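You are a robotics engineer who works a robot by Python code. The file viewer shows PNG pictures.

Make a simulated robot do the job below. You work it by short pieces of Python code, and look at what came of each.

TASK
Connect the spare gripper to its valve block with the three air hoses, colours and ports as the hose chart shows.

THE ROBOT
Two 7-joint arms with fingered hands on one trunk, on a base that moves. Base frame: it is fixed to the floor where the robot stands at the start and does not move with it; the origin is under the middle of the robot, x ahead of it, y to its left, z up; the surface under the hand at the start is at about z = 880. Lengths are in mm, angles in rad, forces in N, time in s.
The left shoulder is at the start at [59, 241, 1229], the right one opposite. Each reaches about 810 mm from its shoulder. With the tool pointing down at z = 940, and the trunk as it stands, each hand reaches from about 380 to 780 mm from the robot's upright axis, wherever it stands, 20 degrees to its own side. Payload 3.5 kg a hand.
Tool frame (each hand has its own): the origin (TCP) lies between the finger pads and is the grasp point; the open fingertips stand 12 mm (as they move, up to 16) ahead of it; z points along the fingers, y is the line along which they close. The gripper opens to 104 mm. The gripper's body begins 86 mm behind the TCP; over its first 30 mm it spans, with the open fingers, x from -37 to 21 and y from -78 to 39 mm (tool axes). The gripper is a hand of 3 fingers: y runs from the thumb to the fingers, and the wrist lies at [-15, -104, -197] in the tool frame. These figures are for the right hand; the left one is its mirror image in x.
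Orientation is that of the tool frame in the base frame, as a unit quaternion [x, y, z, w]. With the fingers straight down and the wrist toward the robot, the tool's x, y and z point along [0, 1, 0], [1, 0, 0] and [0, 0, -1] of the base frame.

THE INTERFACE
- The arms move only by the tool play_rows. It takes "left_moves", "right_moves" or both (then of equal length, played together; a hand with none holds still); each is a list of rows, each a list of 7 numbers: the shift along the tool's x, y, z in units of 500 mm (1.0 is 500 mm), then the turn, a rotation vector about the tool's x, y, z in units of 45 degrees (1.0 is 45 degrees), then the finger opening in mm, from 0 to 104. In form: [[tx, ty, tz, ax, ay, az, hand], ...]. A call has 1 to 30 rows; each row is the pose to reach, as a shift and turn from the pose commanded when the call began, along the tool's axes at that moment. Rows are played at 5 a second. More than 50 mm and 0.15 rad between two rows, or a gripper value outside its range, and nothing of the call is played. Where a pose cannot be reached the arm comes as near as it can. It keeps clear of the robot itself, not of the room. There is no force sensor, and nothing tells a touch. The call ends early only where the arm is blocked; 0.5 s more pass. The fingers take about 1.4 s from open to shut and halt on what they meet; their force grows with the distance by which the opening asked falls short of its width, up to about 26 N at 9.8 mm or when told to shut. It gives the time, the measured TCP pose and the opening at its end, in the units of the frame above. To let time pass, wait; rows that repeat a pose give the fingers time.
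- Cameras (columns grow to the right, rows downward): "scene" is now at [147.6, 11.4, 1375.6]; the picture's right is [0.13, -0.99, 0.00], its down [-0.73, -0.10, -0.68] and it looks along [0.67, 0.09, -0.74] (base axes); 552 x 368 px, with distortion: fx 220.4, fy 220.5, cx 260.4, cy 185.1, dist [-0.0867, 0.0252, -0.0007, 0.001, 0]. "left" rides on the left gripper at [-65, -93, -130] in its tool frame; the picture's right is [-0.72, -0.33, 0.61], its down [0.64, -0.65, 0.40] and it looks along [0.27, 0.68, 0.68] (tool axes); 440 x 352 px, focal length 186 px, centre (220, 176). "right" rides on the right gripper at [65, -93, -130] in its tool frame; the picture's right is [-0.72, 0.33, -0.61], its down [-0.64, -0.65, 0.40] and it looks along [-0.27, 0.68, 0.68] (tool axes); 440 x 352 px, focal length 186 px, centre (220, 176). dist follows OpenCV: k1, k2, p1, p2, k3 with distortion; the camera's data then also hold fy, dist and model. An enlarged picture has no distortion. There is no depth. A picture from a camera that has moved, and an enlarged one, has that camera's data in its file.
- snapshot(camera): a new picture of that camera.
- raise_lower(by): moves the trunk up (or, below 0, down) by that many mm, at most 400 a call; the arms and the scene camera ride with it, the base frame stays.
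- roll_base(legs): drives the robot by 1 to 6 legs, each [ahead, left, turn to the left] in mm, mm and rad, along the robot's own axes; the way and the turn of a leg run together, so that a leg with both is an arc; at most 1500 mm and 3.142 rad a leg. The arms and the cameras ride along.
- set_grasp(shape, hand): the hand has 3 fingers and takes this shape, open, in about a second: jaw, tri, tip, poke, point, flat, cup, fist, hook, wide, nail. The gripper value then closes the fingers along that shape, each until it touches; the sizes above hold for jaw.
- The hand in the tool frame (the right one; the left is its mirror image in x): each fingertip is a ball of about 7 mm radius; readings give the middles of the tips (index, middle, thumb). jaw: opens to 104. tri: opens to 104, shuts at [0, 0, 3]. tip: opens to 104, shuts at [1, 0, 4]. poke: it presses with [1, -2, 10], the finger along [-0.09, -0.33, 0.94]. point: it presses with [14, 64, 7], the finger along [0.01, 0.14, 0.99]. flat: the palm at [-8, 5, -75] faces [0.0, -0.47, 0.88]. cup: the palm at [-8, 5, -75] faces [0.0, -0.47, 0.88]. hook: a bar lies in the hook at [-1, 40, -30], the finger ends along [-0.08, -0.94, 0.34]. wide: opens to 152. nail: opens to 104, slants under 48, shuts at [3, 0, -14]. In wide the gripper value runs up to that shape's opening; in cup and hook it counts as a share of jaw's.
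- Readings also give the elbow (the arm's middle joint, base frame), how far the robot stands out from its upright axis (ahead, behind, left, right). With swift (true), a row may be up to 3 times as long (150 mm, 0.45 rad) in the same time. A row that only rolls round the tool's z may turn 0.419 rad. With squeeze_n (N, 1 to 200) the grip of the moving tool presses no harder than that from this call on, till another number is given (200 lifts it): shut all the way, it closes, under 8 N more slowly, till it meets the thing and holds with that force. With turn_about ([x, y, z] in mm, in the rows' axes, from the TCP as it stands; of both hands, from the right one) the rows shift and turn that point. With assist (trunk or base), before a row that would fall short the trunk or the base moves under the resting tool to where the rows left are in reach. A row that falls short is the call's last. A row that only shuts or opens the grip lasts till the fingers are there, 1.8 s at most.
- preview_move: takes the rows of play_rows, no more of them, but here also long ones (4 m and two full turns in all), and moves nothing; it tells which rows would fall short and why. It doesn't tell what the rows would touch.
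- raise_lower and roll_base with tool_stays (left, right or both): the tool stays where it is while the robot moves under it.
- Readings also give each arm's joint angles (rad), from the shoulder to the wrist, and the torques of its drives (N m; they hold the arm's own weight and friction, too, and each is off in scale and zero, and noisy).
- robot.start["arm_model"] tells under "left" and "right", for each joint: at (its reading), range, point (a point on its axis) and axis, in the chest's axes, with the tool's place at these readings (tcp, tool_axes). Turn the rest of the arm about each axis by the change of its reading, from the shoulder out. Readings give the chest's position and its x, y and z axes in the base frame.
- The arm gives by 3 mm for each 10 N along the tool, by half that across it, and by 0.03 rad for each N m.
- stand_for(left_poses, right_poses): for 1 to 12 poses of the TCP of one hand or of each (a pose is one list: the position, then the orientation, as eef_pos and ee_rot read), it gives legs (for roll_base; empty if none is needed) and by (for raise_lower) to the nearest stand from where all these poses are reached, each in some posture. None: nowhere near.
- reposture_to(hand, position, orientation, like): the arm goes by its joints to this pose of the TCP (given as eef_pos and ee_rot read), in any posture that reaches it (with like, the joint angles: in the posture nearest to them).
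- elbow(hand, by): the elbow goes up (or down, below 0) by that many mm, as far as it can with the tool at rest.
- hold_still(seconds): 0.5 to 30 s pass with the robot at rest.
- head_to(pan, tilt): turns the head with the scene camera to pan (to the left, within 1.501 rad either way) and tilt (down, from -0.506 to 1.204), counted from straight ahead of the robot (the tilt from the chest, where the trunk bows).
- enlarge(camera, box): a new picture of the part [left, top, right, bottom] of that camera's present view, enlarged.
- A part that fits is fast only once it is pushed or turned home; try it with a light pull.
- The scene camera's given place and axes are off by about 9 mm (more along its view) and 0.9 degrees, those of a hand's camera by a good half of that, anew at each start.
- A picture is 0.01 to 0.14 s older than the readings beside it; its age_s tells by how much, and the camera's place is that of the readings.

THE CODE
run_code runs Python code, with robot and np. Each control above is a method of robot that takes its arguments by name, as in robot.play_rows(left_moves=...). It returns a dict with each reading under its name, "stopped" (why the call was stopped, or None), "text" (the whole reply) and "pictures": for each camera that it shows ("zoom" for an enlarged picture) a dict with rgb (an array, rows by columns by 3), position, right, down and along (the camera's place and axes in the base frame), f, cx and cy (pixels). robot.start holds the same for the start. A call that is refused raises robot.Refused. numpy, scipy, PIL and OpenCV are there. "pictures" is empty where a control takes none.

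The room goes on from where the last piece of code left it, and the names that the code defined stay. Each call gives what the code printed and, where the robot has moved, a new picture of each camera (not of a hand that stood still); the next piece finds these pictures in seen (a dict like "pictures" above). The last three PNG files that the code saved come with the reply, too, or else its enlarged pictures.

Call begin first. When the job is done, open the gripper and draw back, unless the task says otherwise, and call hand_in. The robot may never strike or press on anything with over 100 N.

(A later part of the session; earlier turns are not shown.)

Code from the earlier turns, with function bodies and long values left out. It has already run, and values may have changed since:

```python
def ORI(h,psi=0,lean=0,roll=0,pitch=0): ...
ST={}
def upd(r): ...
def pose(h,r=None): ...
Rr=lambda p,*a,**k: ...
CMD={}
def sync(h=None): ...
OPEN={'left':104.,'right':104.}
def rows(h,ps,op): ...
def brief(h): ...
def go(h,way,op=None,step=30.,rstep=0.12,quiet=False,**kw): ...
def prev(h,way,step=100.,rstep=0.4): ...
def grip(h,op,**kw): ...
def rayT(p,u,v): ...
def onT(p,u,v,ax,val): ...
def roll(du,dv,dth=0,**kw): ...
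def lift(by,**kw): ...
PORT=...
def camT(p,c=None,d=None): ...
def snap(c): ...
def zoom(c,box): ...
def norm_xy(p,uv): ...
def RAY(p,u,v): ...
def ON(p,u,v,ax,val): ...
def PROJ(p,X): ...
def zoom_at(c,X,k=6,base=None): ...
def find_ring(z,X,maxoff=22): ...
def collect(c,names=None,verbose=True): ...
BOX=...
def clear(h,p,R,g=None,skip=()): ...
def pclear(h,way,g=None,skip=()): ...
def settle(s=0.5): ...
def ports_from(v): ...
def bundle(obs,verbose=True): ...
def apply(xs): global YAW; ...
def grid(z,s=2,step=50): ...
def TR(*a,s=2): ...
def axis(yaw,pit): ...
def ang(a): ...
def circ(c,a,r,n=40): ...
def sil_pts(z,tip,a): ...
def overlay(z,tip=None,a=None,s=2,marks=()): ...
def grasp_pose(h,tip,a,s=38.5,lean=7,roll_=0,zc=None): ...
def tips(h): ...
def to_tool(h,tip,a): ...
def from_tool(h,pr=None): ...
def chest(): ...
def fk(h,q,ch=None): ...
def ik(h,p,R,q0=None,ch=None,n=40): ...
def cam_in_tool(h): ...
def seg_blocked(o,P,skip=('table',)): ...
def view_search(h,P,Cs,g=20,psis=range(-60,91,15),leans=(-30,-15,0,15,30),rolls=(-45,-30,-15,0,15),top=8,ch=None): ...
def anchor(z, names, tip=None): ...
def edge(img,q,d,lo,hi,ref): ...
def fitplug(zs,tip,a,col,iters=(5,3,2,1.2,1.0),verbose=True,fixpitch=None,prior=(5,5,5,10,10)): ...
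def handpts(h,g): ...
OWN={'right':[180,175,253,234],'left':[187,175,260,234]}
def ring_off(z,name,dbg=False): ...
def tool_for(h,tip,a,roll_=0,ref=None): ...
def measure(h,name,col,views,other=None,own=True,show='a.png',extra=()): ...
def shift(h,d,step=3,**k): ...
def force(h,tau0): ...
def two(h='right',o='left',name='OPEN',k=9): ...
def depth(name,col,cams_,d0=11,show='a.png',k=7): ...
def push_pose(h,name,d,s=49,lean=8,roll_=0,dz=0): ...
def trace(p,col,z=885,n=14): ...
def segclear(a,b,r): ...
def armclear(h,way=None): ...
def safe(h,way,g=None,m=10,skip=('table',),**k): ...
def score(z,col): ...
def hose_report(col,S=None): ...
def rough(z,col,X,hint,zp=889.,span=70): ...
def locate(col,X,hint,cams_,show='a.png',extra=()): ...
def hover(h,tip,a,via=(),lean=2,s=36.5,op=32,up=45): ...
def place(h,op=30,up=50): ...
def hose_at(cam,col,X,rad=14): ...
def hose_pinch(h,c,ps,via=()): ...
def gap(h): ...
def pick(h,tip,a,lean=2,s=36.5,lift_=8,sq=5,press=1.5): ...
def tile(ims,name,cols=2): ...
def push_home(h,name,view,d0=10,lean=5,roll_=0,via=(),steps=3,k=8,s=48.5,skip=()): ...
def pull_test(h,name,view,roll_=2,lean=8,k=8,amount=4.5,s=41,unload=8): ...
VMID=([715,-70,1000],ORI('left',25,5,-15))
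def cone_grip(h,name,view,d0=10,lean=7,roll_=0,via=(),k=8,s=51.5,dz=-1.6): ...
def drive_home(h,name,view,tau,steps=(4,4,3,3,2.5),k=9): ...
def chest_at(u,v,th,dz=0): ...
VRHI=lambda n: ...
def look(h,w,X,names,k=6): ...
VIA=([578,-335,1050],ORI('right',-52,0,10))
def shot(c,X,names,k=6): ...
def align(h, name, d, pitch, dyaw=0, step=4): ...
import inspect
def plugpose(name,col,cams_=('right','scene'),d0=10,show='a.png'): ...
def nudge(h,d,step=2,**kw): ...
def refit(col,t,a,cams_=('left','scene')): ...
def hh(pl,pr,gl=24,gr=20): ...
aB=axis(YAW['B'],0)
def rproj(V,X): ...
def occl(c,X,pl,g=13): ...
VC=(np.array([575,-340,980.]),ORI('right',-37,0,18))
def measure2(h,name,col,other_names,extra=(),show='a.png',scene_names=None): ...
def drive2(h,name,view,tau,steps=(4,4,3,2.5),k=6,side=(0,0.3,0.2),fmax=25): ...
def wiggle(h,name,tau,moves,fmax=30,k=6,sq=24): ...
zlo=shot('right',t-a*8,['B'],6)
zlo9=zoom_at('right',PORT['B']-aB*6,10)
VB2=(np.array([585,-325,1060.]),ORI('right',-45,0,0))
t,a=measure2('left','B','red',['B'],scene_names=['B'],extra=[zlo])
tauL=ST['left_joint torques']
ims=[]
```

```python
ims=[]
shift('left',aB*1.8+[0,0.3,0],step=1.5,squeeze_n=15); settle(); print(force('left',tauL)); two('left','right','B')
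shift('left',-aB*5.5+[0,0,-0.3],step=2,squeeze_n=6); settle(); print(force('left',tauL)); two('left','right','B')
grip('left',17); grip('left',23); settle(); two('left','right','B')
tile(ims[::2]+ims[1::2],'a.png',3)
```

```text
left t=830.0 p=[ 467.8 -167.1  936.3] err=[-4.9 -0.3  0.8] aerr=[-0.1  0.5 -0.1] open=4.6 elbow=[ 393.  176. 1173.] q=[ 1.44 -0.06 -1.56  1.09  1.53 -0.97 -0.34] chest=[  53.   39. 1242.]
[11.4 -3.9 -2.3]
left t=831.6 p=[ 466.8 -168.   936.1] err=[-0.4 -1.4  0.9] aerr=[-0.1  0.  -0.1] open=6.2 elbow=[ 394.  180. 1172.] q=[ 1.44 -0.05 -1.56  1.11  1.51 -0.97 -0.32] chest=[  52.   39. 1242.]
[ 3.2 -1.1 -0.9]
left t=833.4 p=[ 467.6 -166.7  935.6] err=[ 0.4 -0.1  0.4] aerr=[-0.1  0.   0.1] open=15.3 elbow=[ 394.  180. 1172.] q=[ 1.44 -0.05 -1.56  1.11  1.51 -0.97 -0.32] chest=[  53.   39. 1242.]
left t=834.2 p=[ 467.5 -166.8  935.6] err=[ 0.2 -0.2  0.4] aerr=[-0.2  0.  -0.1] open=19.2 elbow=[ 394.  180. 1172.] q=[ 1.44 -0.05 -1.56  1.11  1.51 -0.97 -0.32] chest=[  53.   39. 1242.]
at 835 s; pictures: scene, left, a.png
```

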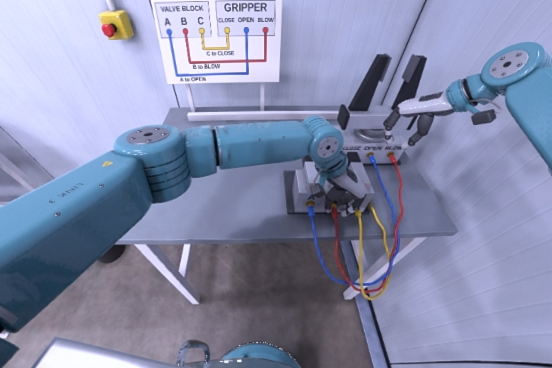

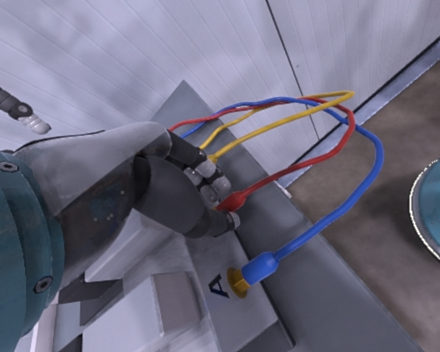

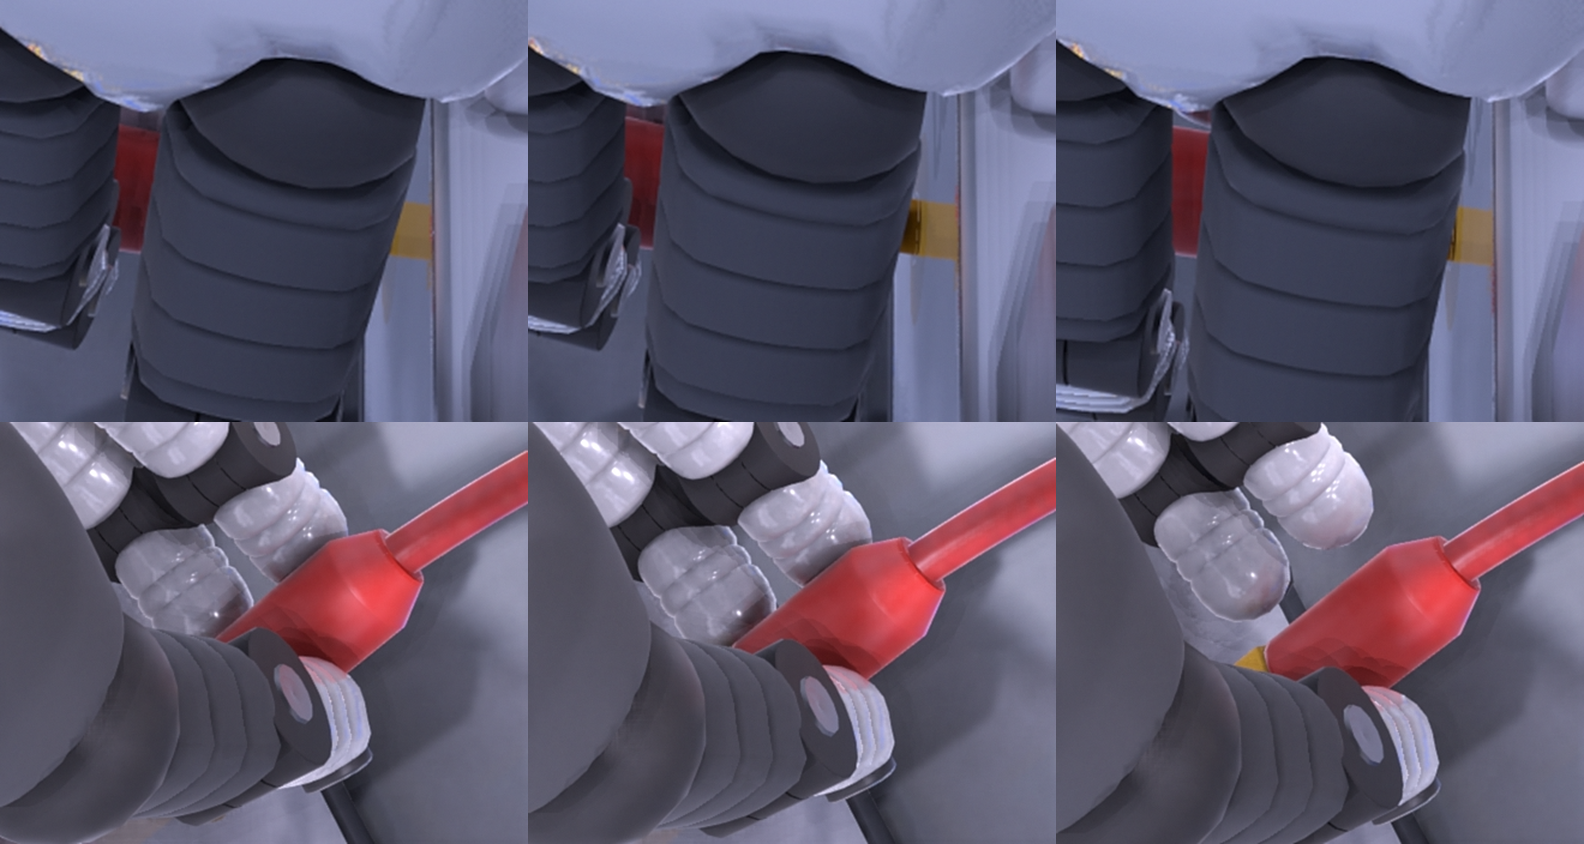

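```python
grip('left',27,quiet=True); shift('left',[-1,2.2,1],step=2); a0=zoom('left',OWN['left'])['rgb']
p,R=CMD['left']
go('left',[(p-aB*3+[0,0,6],None),(p-aB*8+[0,0,20],None),(p-aB*28+[0,0,55],None)],step=7,quiet=True); settle(); brief('left')
BOX['plugB']=([445,-174,922],[491,-156,940])
print(clear('left',*pose('left'),104,('table',)),hh(pose('left'),VC,104))
look('right',[VC],PORT['B'],['B'])
t=PORT['B']+aB*9.5
zs=[shot('right',t-aB*25,[],6),shot('scene',t-aB*25,[],9)]
t,a=fitplug(zs,t,aB,'red',iters=(4,3,2,1.2,1.0),prior=(4,0.4,0.4,6,6)); print((t-PORT['B'])@aB,ang(a))
tile([overlay(z,t,a,1.2,['B']) for z in zs]+[a0],'a.png',3)
```

```text
left t=836.2 p=[ 466.5 -164.5  936.9] err=[ 0.3 -0.   0.7] aerr=[-0.2  0.  -0.1] open=24.0 elbow=[ 396.  180. 1171.] q=[ 1.44 -0.04 -1.56  1.13  1.51 -0.97 -0.31] chest=[  53.   39. 1242.]
left t=839.0 p=[ 439.  -163.6  991.1] err=[ 0.8  0.  -0.1] aerr=[-0.2  0.   0.1] open=24.0 elbow=[ 404.  194. 1205.] q=[ 1.55  0.   -1.55  1.32  1.51 -1.02 -0.14] chest=[  53.   39. 1243.]
(33.7, 'plugC', 1) 141.5
right anchor [-2.27 -0.76]
right no anchor
scene no anchor
   right off [-0.2  0.1] {'boot': (13, 0.07, 0.06), 'cone': (3, 0.61, 0.04), 'hex': (6, 0.02, 0.05), 'nose': (4, 0.11, 0.09), 'junc': (4, 0.01, 0.23)}
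   scene off [ 0.8 -0.2] {'boot': (23, 0.21, 0.34), 'cone': (3, 0.08, 0.02)}
tip [ 502.58 -165.6   931.19] yaw,pitch [-4.84  1.02] sd [0.58 0.36 0.36 0.39 0.34]
11.826915484542594 (np.float64(-4.836967991610042), np.float64(1.021287922686002))
at 841 s; pictures: scene, right, left, a.png
```

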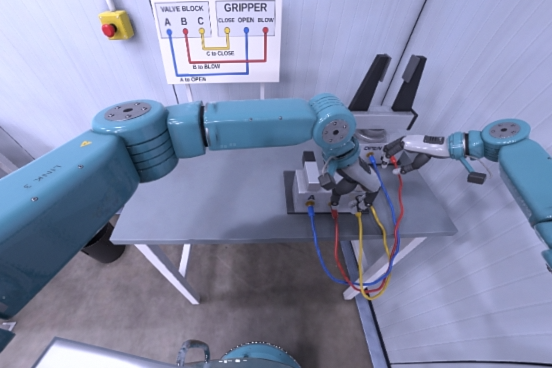

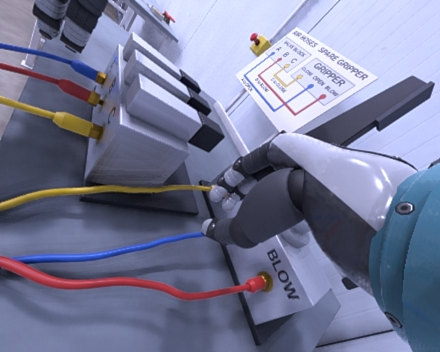

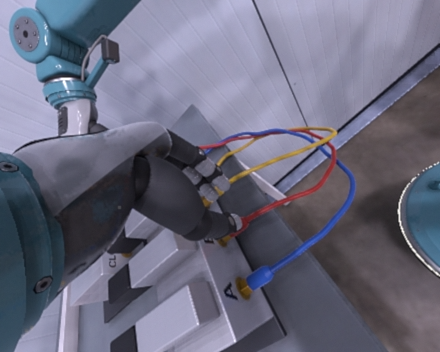

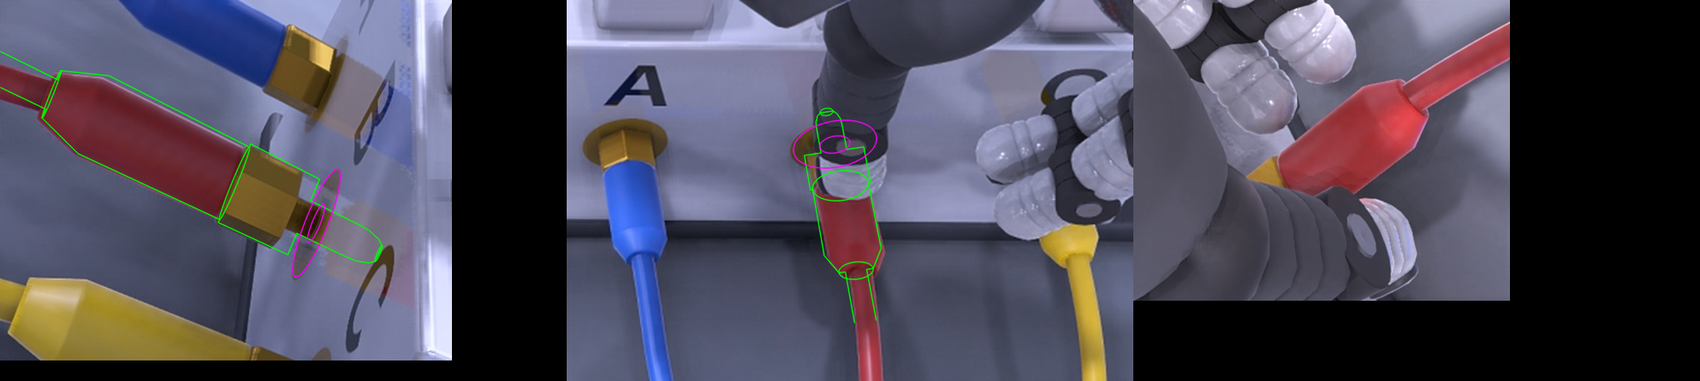

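```python
upd(robot.set_grasp(shape='tip',hand='left')); grip('left',24); settle(); sync('left')
tau=cone_grip('left','B','right',d0=10.5,lean=7,roll_=4,k=5,dz=-0.8)
```

```text
left t=844.0 p=[ 438.9 -163.7  991. ] err=[ 0.7 -0.1 -0.2] aerr=[-0.1  0.  -0.1] open=24.1 elbow=[ 404.  194. 1205.] q=[ 1.55  0.   -1.55  1.32  1.51 -1.02 -0.14] chest=[  53.   39. 1243.]
(12.7, 'valve', 4) ((104, 'solA'), np.float64(0.1))
left t=848.1 p=[ 450.6 -165.7  934.9] err=[ 0.9 -1.2  1.3] aerr=[0.2 0.  0.4] open=24.8 elbow=[ 400.  197. 1180.] q=[ 1.48  0.01 -1.66  1.34  1.32 -0.86 -0.08] chest=[  54.   40. 1242.]
closed [ 1.5 -0.6 -0.7] [[-1.4, 8.1, 5.1], [9.0, -3.0, -55.7], [-0.4, -12.2, 3.7]]
at 850 s; pictures: scene, left, a.png
```

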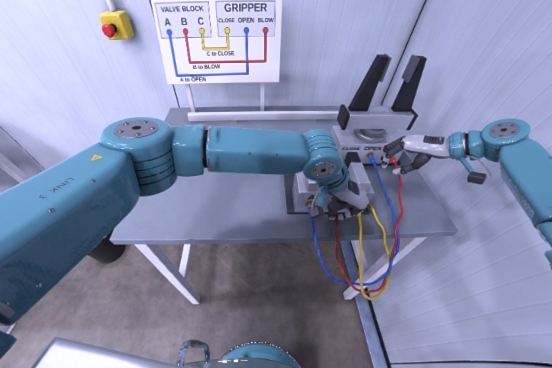

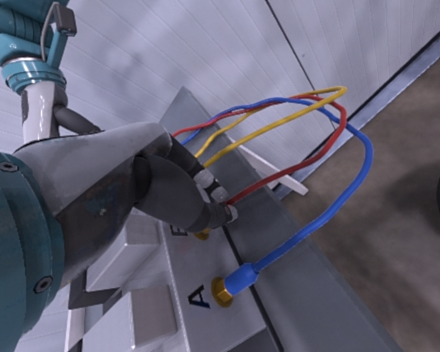

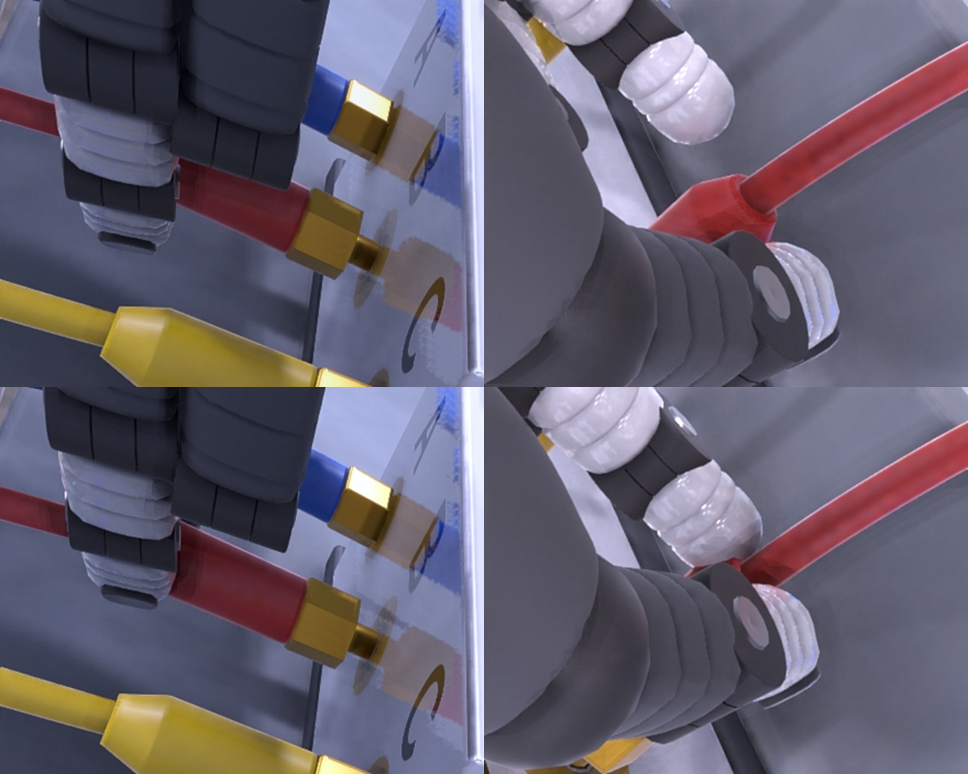

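```python
print(drive2('left','B','right',tau,side=(0,0.45,0.3)))
```

```text
left t=851.0 p=[ 449.4 -166.7  934. ] err=[-4.3 -2.5  0.1] aerr=[0.2 0.1 0.2] open=4.6 elbow=[ 400.  197. 1180.] q=[ 1.47  0.01 -1.66  1.34  1.34 -0.86 -0.1 ] chest=[  52.   40. 1243.]
F [ 8.2 -2.6 -3.2]
left t=852.2 p=[ 450.2 -165.1  935.1] err=[-7.4 -1.2  0.9] aerr=[ 0.1  0.5 -0. ] open=4.5 elbow=[ 399.  197. 1179.] q=[ 1.47  0.01 -1.65  1.32  1.35 -0.86 -0.12] chest=[  51.   41. 1242.]
F [16.8 -7.3 -6.4]
left t=852.9 p=[ 452.5 -165.9  935.4] err=[-8.2 -2.4  0.9] aerr=[ 0.1  0.6 -0.3] open=4.5 elbow=[ 399.  197. 1179.] q=[ 1.47  0.01 -1.65  1.32  1.36 -0.87 -0.13] chest=[  51.   41. 1243.]
F [19.5 -5.4 -5.9]
left t=853.7 p=[ 455.6 -164.9  938.6] err=[-7.5 -1.9  3.8] aerr=[ 0.1  0.6 -0.2] open=4.5 elbow=[ 399.  197. 1179.] q=[ 1.47  0.01 -1.64  1.3   1.37 -0.87 -0.15] chest=[  51.   41. 1243.]
F [17.1 -5.5 -5.8]
7.476377514495609
at 854 s; pictures: scene, left, a.png
```

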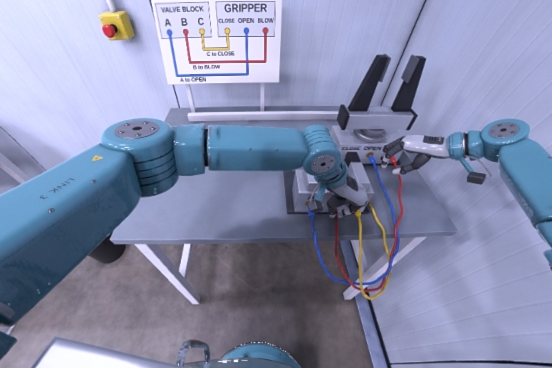

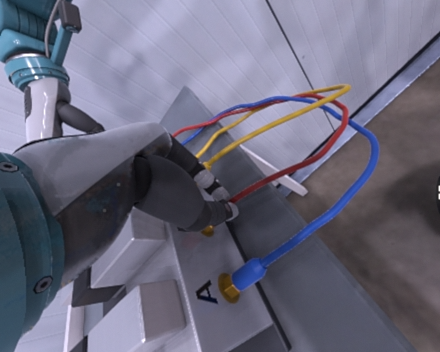

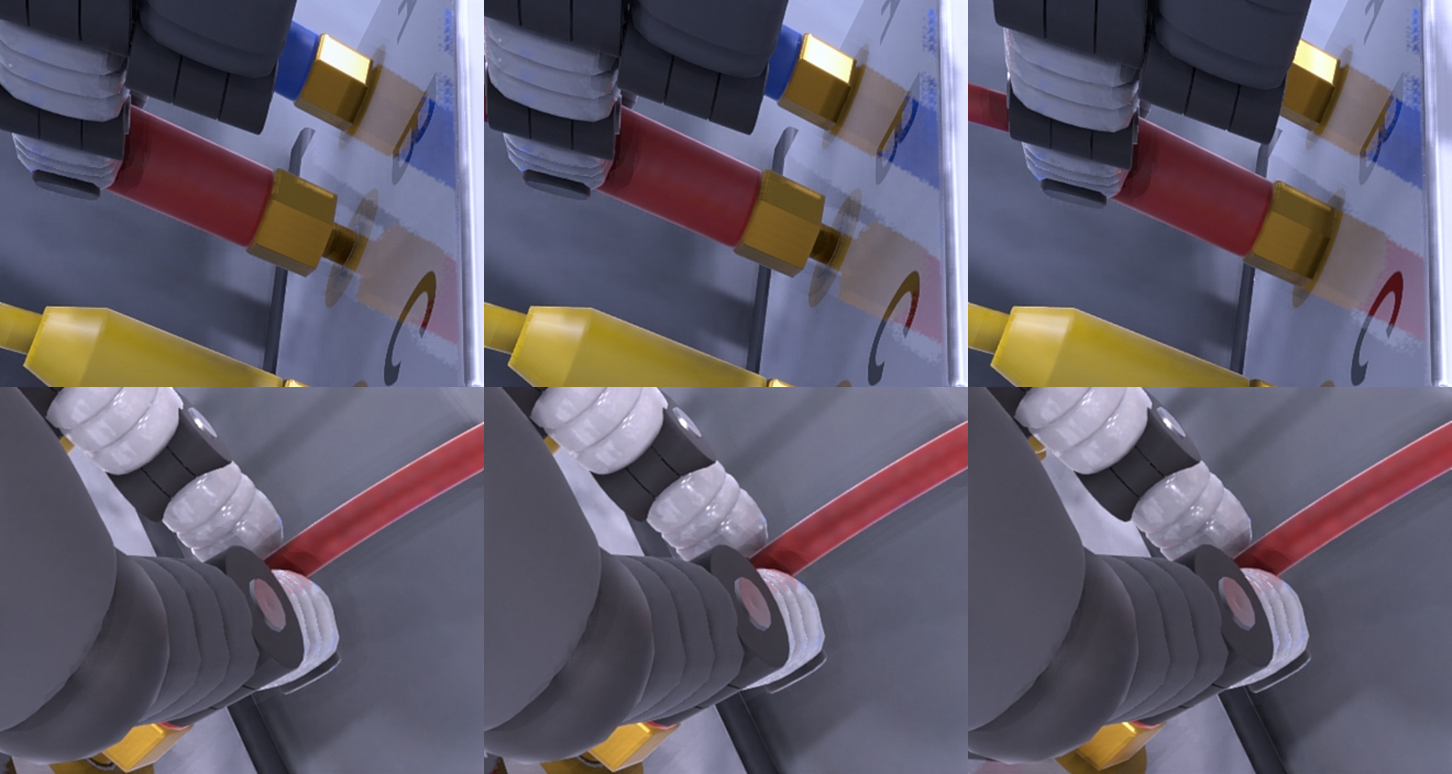

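```python
BOX['plugB']=([451,-174,922],[491,-156,940])
pull_test('left','B','right',roll_=4,lean=8,k=6,unload=7.5)
```

```text
(7.1, 'valve', 4)
left t=859.5 p=[ 463.9 -164.3  934.1] err=[0.3 0.6 0.5] aerr=[0.2 0.2 0.1] open=9.4 elbow=[ 402.  199. 1177.] q=[ 1.47  0.01 -1.65  1.3   1.34 -0.86 -0.15] chest=[  53.   39. 1242.]
left t=861.0 p=[ 462.6 -162.7  933.2] err=[ 3.4  2.1 -0.4] aerr=[0.  0.  0.3] open=9.3 elbow=[ 400.  199. 1175.] q=[ 1.47  0.02 -1.65  1.31  1.32 -0.86 -0.13] chest=[  54.   38. 1243.]
pull F [-7.2  3.4  2.4]
at 865 s; pictures: scene, left, c.png
```

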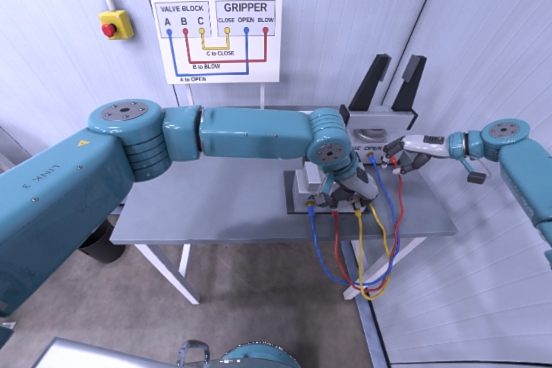

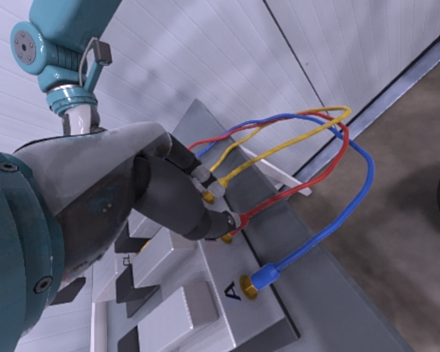

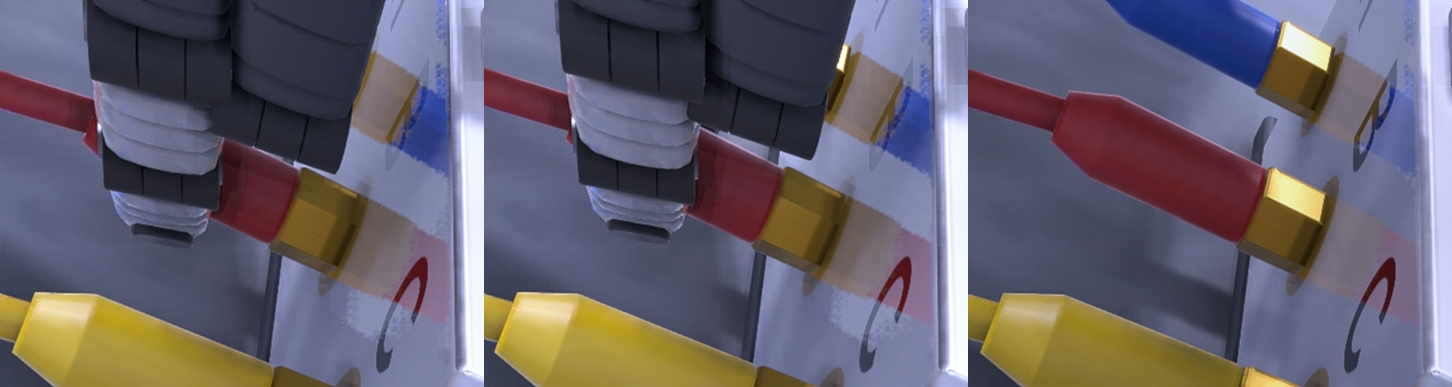

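```python
p,R=CMD['left']
safe('left',[(p+[-12,5,40],None),(np.array([425,-60,1060.]),ORI('left',0,0,2)),(np.array([440,150,1080.]),ORI('left',20,0,0))],step=25,quiet=True)
upd(robot.set_grasp(shape='jaw',hand='left')); OPEN['left']=104; settle(); sync('left'); brief('left')
zv=zoom_at('right',PORT['B']-aB*15+[0,-15,0],3.2)
look('right',[VIA,VB2],PORT['B'],[])
zv2=zoom_at('right',PORT['B']-aB*15,3.2)
zg=zoom_at('right',PORT['BLOW']+[-15,0,0],6); zg2=zoom_at('right',PORT['CLOSE']+[-15,0,0],6)
tile([overlay(z,s=1.2) for z in (zv,zv2,zg,zg2) if z],'a.png',2)
```

```text
clear hand (29.6, 'valve', 1) arm ((158, 'solA'), np.float64(0.0))
left t=870.5 p=[ 440.3  150.6 1078.3] err=[0. 0. 0.] aerr=[0. 0. 0.] open=97.9 elbow=[ 308.  508. 1242.] q=[ 1.65  1.15 -1.41  2.23  1.63 -1.05  0.04] chest=[  54.   40. 1242.]
right anchor None
at 873 s; pictures: scene, right, left, a.png
```

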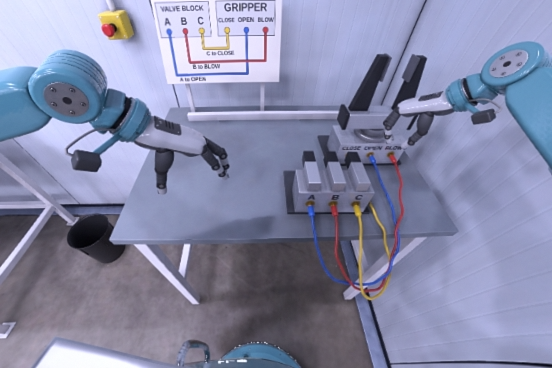

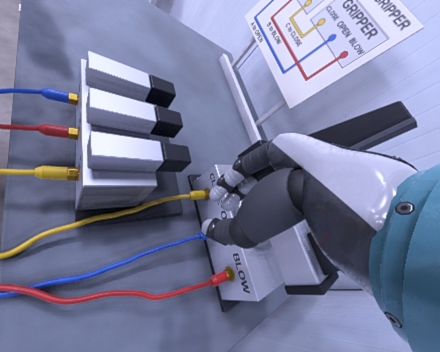

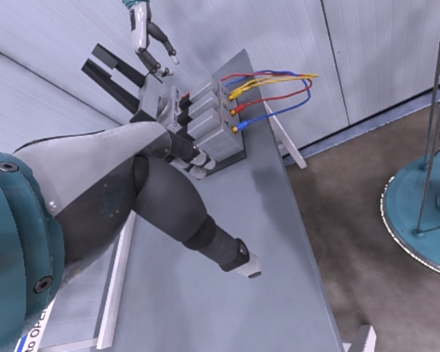

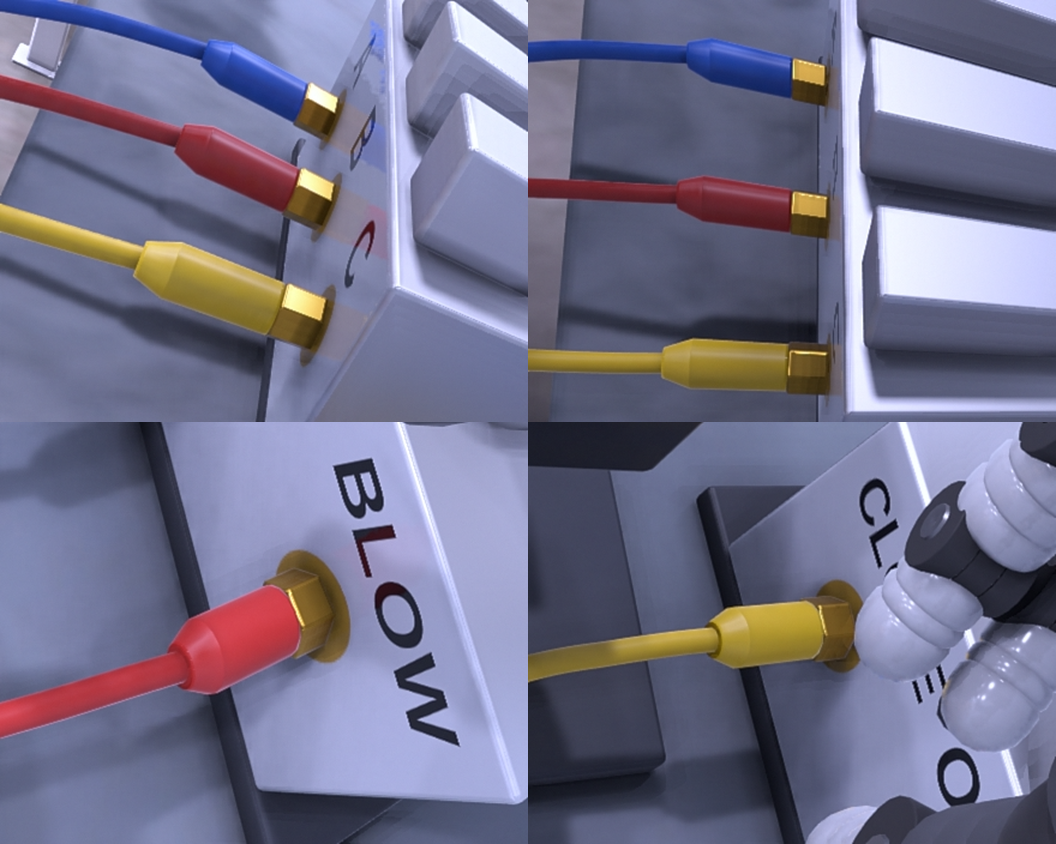

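```python
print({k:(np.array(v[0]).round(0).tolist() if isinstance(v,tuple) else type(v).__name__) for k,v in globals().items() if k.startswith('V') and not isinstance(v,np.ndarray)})
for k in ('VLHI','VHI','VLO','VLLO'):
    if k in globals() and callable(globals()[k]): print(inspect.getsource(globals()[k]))
RH=(np.array([500,-270,1130.]),ORI('right',-40,0,0))
print(pclear('right',[RH],104),armclear('right',[RH])); prev('right',[RH]); brief('right')
```

```text
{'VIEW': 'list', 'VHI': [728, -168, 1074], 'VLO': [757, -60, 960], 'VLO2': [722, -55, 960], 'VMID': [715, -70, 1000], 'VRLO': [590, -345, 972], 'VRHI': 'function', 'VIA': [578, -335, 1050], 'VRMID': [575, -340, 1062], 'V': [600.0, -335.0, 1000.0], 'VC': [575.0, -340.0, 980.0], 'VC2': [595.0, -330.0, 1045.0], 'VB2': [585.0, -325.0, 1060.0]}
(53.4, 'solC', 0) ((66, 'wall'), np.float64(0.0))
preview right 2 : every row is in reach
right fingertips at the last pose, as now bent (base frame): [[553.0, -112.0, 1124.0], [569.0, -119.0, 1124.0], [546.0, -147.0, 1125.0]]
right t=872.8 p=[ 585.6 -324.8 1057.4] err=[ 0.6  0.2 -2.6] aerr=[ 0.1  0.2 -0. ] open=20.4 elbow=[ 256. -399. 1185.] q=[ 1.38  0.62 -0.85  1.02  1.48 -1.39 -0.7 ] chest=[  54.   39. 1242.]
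at 875 s; pictures: scene
```

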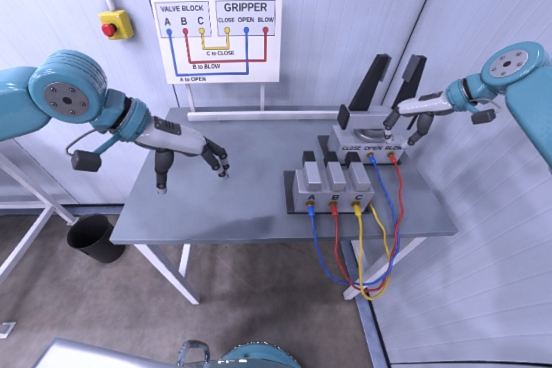

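```python
safe('right',[(np.array([560,-305,1100.]),ORI('right',-43,0,0)),RH],step=20,quiet=True)
upd(robot.set_grasp(shape='jaw',hand='right')); OPEN['right']=104; settle(); sync('right'); brief('right')
VM=(np.array(VMID[0],float),VMID[1])
way=[(np.array([620,60,1070.]),VM[1]),VM]
print(pclear('left',way,20),armclear('left',way),hh(VM,pose('right'),20,104)); OPEN['left']=20; prev('left',way); OPEN['left']=104
```

```text
clear hand (73.6, 'solC', 0) arm ((66, 'wall'), np.float64(0.0))
right t=880.8 p=[ 500.3 -269.7 1127.5] err=[0. 0. 0.] aerr=[0. 0. 0.] open=104.0 elbow=[ 211. -438. 1191.] q=[ 1.37  0.8  -0.81  1.57  1.58 -1.5  -0.37] chest=[  54.   40. 1243.]
(77.8, 'solA', 0) ((176, 'solA'), np.float64(0.5)) 202.4
preview left 5 : every row is in reach
left fingertips at the last pose, as now bent (base frame): [[742.0, 71.0, 1013.0], [755.0, 82.0, 1014.0], [672.0, 162.0, 985.0]]
at 881 s; pictures: scene, right
```

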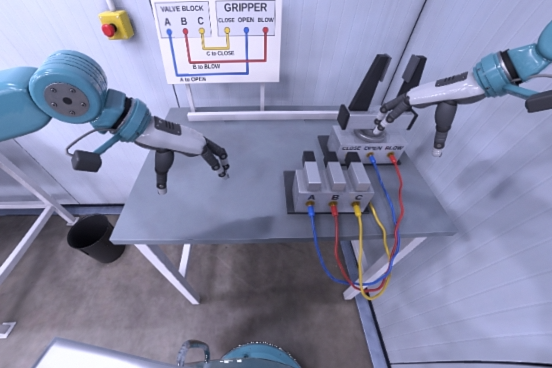

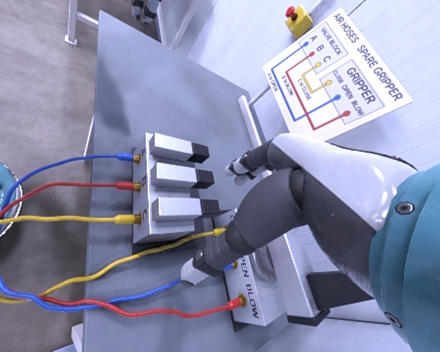

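```python
grip('left',20,quiet=True)
safe('left',way,step=25,quiet=True); settle(); brief('left')
zs=[zoom_at('left',PORT['OPEN']+[-12,0,0],4.5),zoom_at('left',PORT['CLOSE']+[-12,0,0],7)]
ch=zoom('scene',[145,-5+5,295,95])
tile([overlay(z,s=1.4) for z in zs if z]+[overlay(ch,s=1.2),overlay(zoom('scene',[280,120,430,225]),s=1.2)],'a.png',2)
```

```text
clear hand (77.8, 'solA', 0) arm ((176, 'solA'), np.float64(0.5))
left t=889.9 p=[ 715.6  -68.6 1001.3] err=[0.6 1.4 1.3] aerr=[ 0.1 -0.1  0.1] open=20.2 elbow=[ 402.  200. 1187.] q=[ 1.47  0.02 -1.24  0.46  1.73 -0.74 -0.81] chest=[  54.   40. 1243.]
at 890 s; pictures: scene, left, a.png
```

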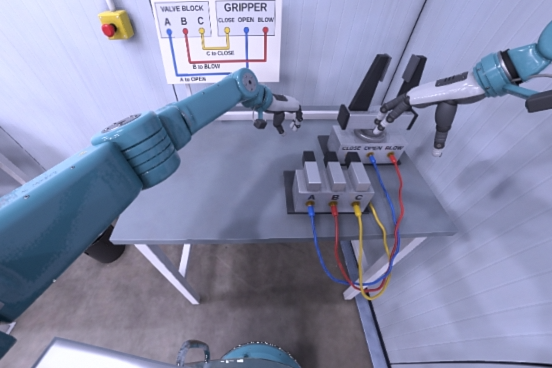

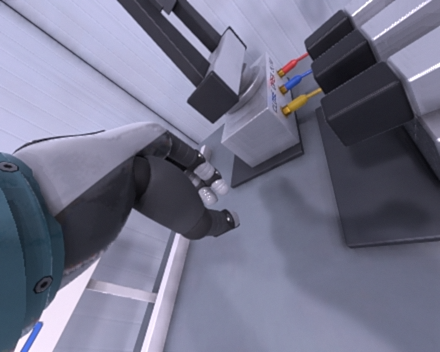

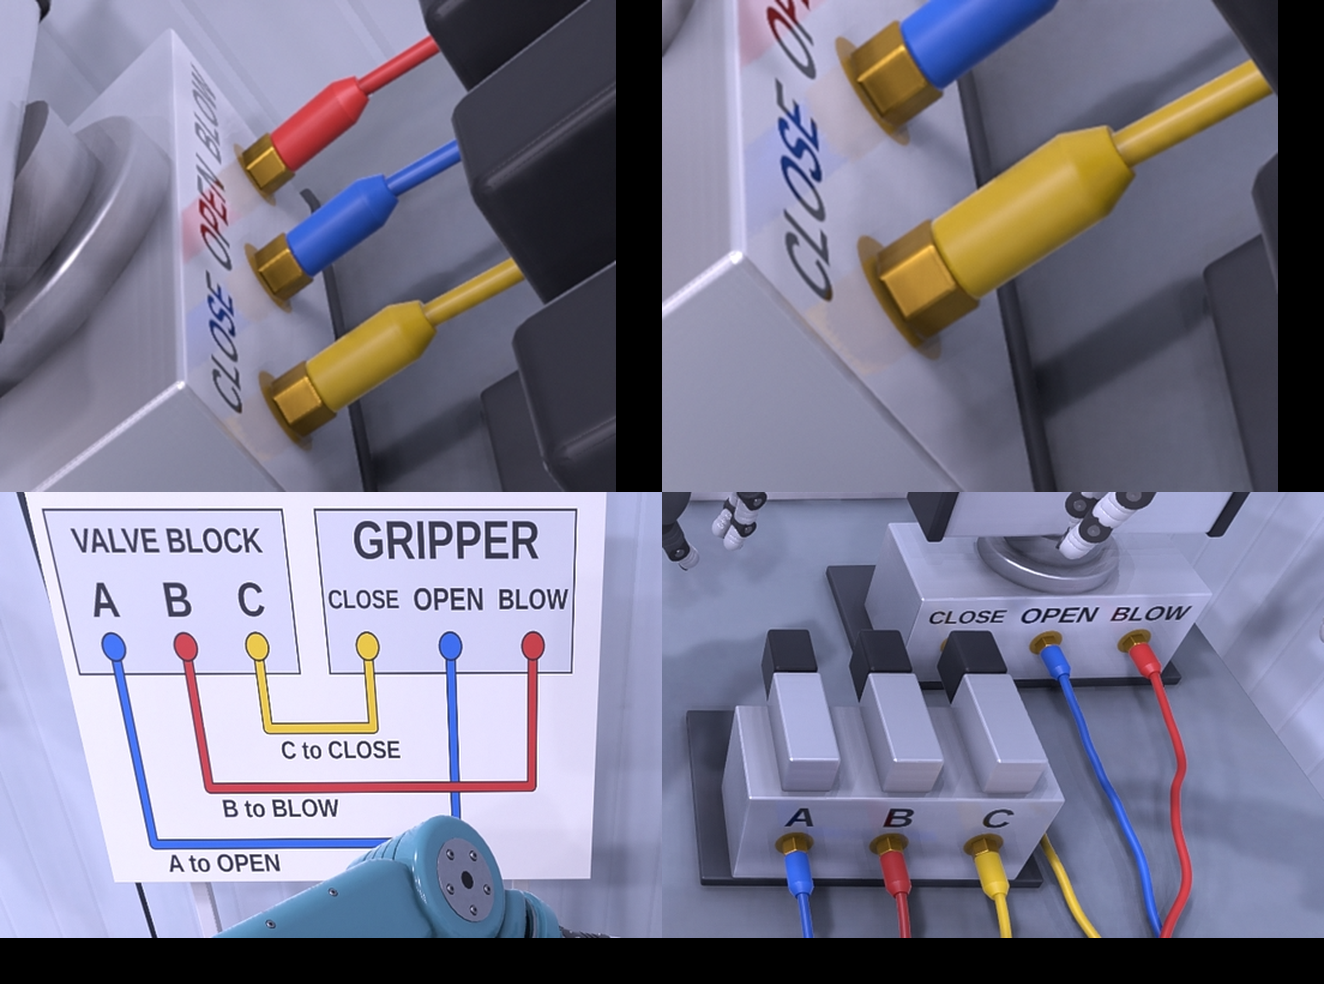

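```python
safe('left',[(np.array([620,60,1075.]),VM[1]),(np.array([460,150,1095.]),ORI('left',20,0,0))],step=25,quiet=True)
grip('left',104,quiet=True); upd(robot.hold_still(seconds=5)); brief('left'); brief('right')
print(clear('left',*pose('left'),104),clear('right',*pose('right'),104))
tile([overlay(zoom('scene',[260,120,480,320]),s=1.5),overlay(zoom_at('right',PORT['B']-aB*15,3.5),s=1.5)],'a.png',2)
```

```text
clear hand (78.1, 'solA', 0) arm ((203, 'solA'), np.float64(0.3))
left t=903.7 p=[ 458.6  151.2 1096.7] err=[-1.4  1.2  1.7] aerr=[-0.1 -0.   0.2] open=98.0 elbow=[ 313.  501. 1246.] q=[ 1.67  1.12 -1.39  2.15  1.68 -1.08 -0.01] chest=[  53.   39. 1245.]
right t=903.7 p=[ 500.3 -269.7 1127.5] err=[0. 0. 0.] aerr=[0. 0. 0.] open=104.0 elbow=[ 213. -438. 1196.] q=[ 1.36  0.8  -0.81  1.56  1.58 -1.5  -0.38] chest=[  53.   39. 1245.]
(192.9, 'valve', 0) (107.8, 'solC', 1)
at 904 s; pictures: scene, left, a.png
```

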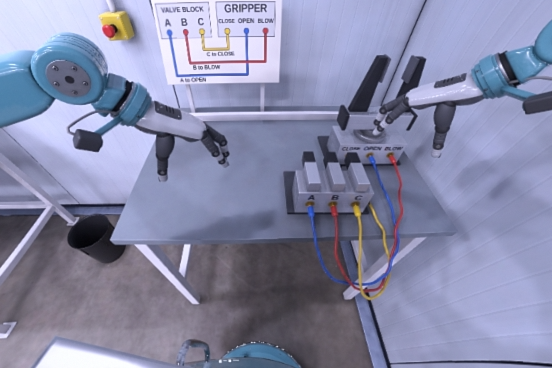

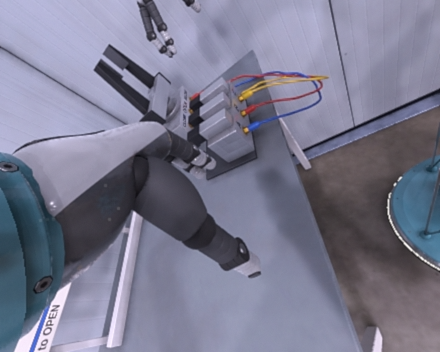

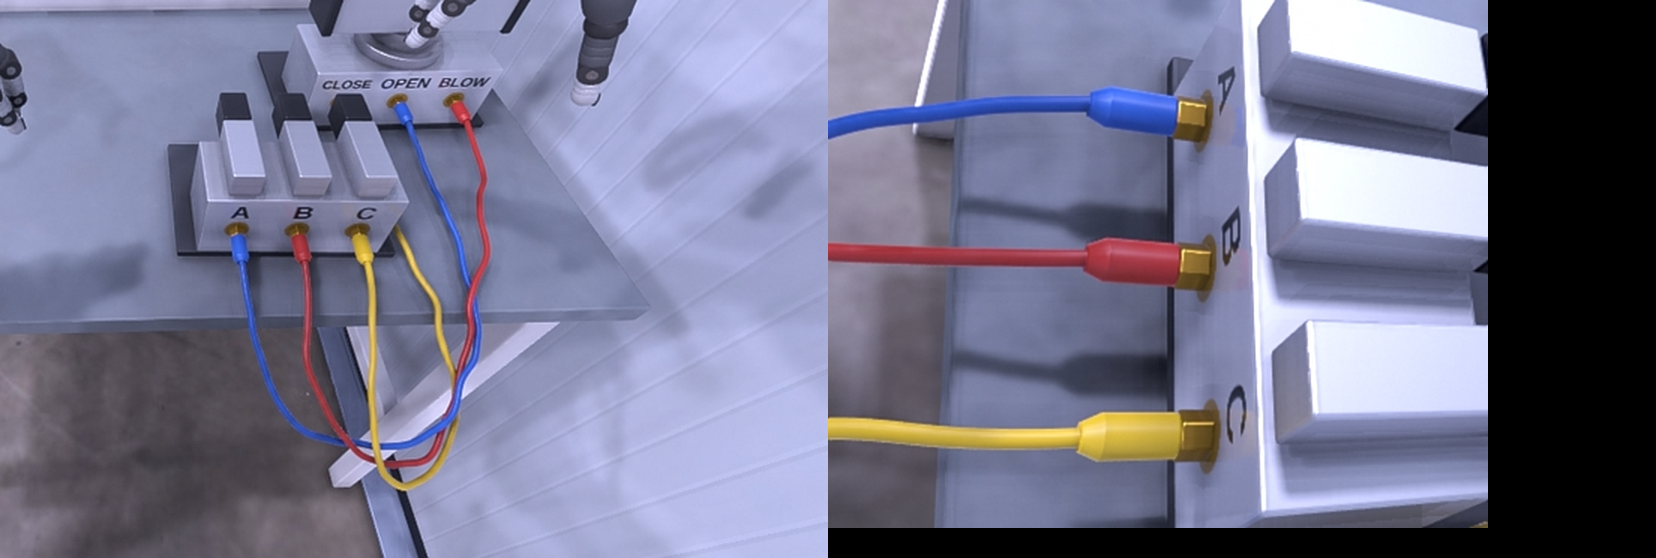

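Request:
hand_in()

```text
Handed in.
```

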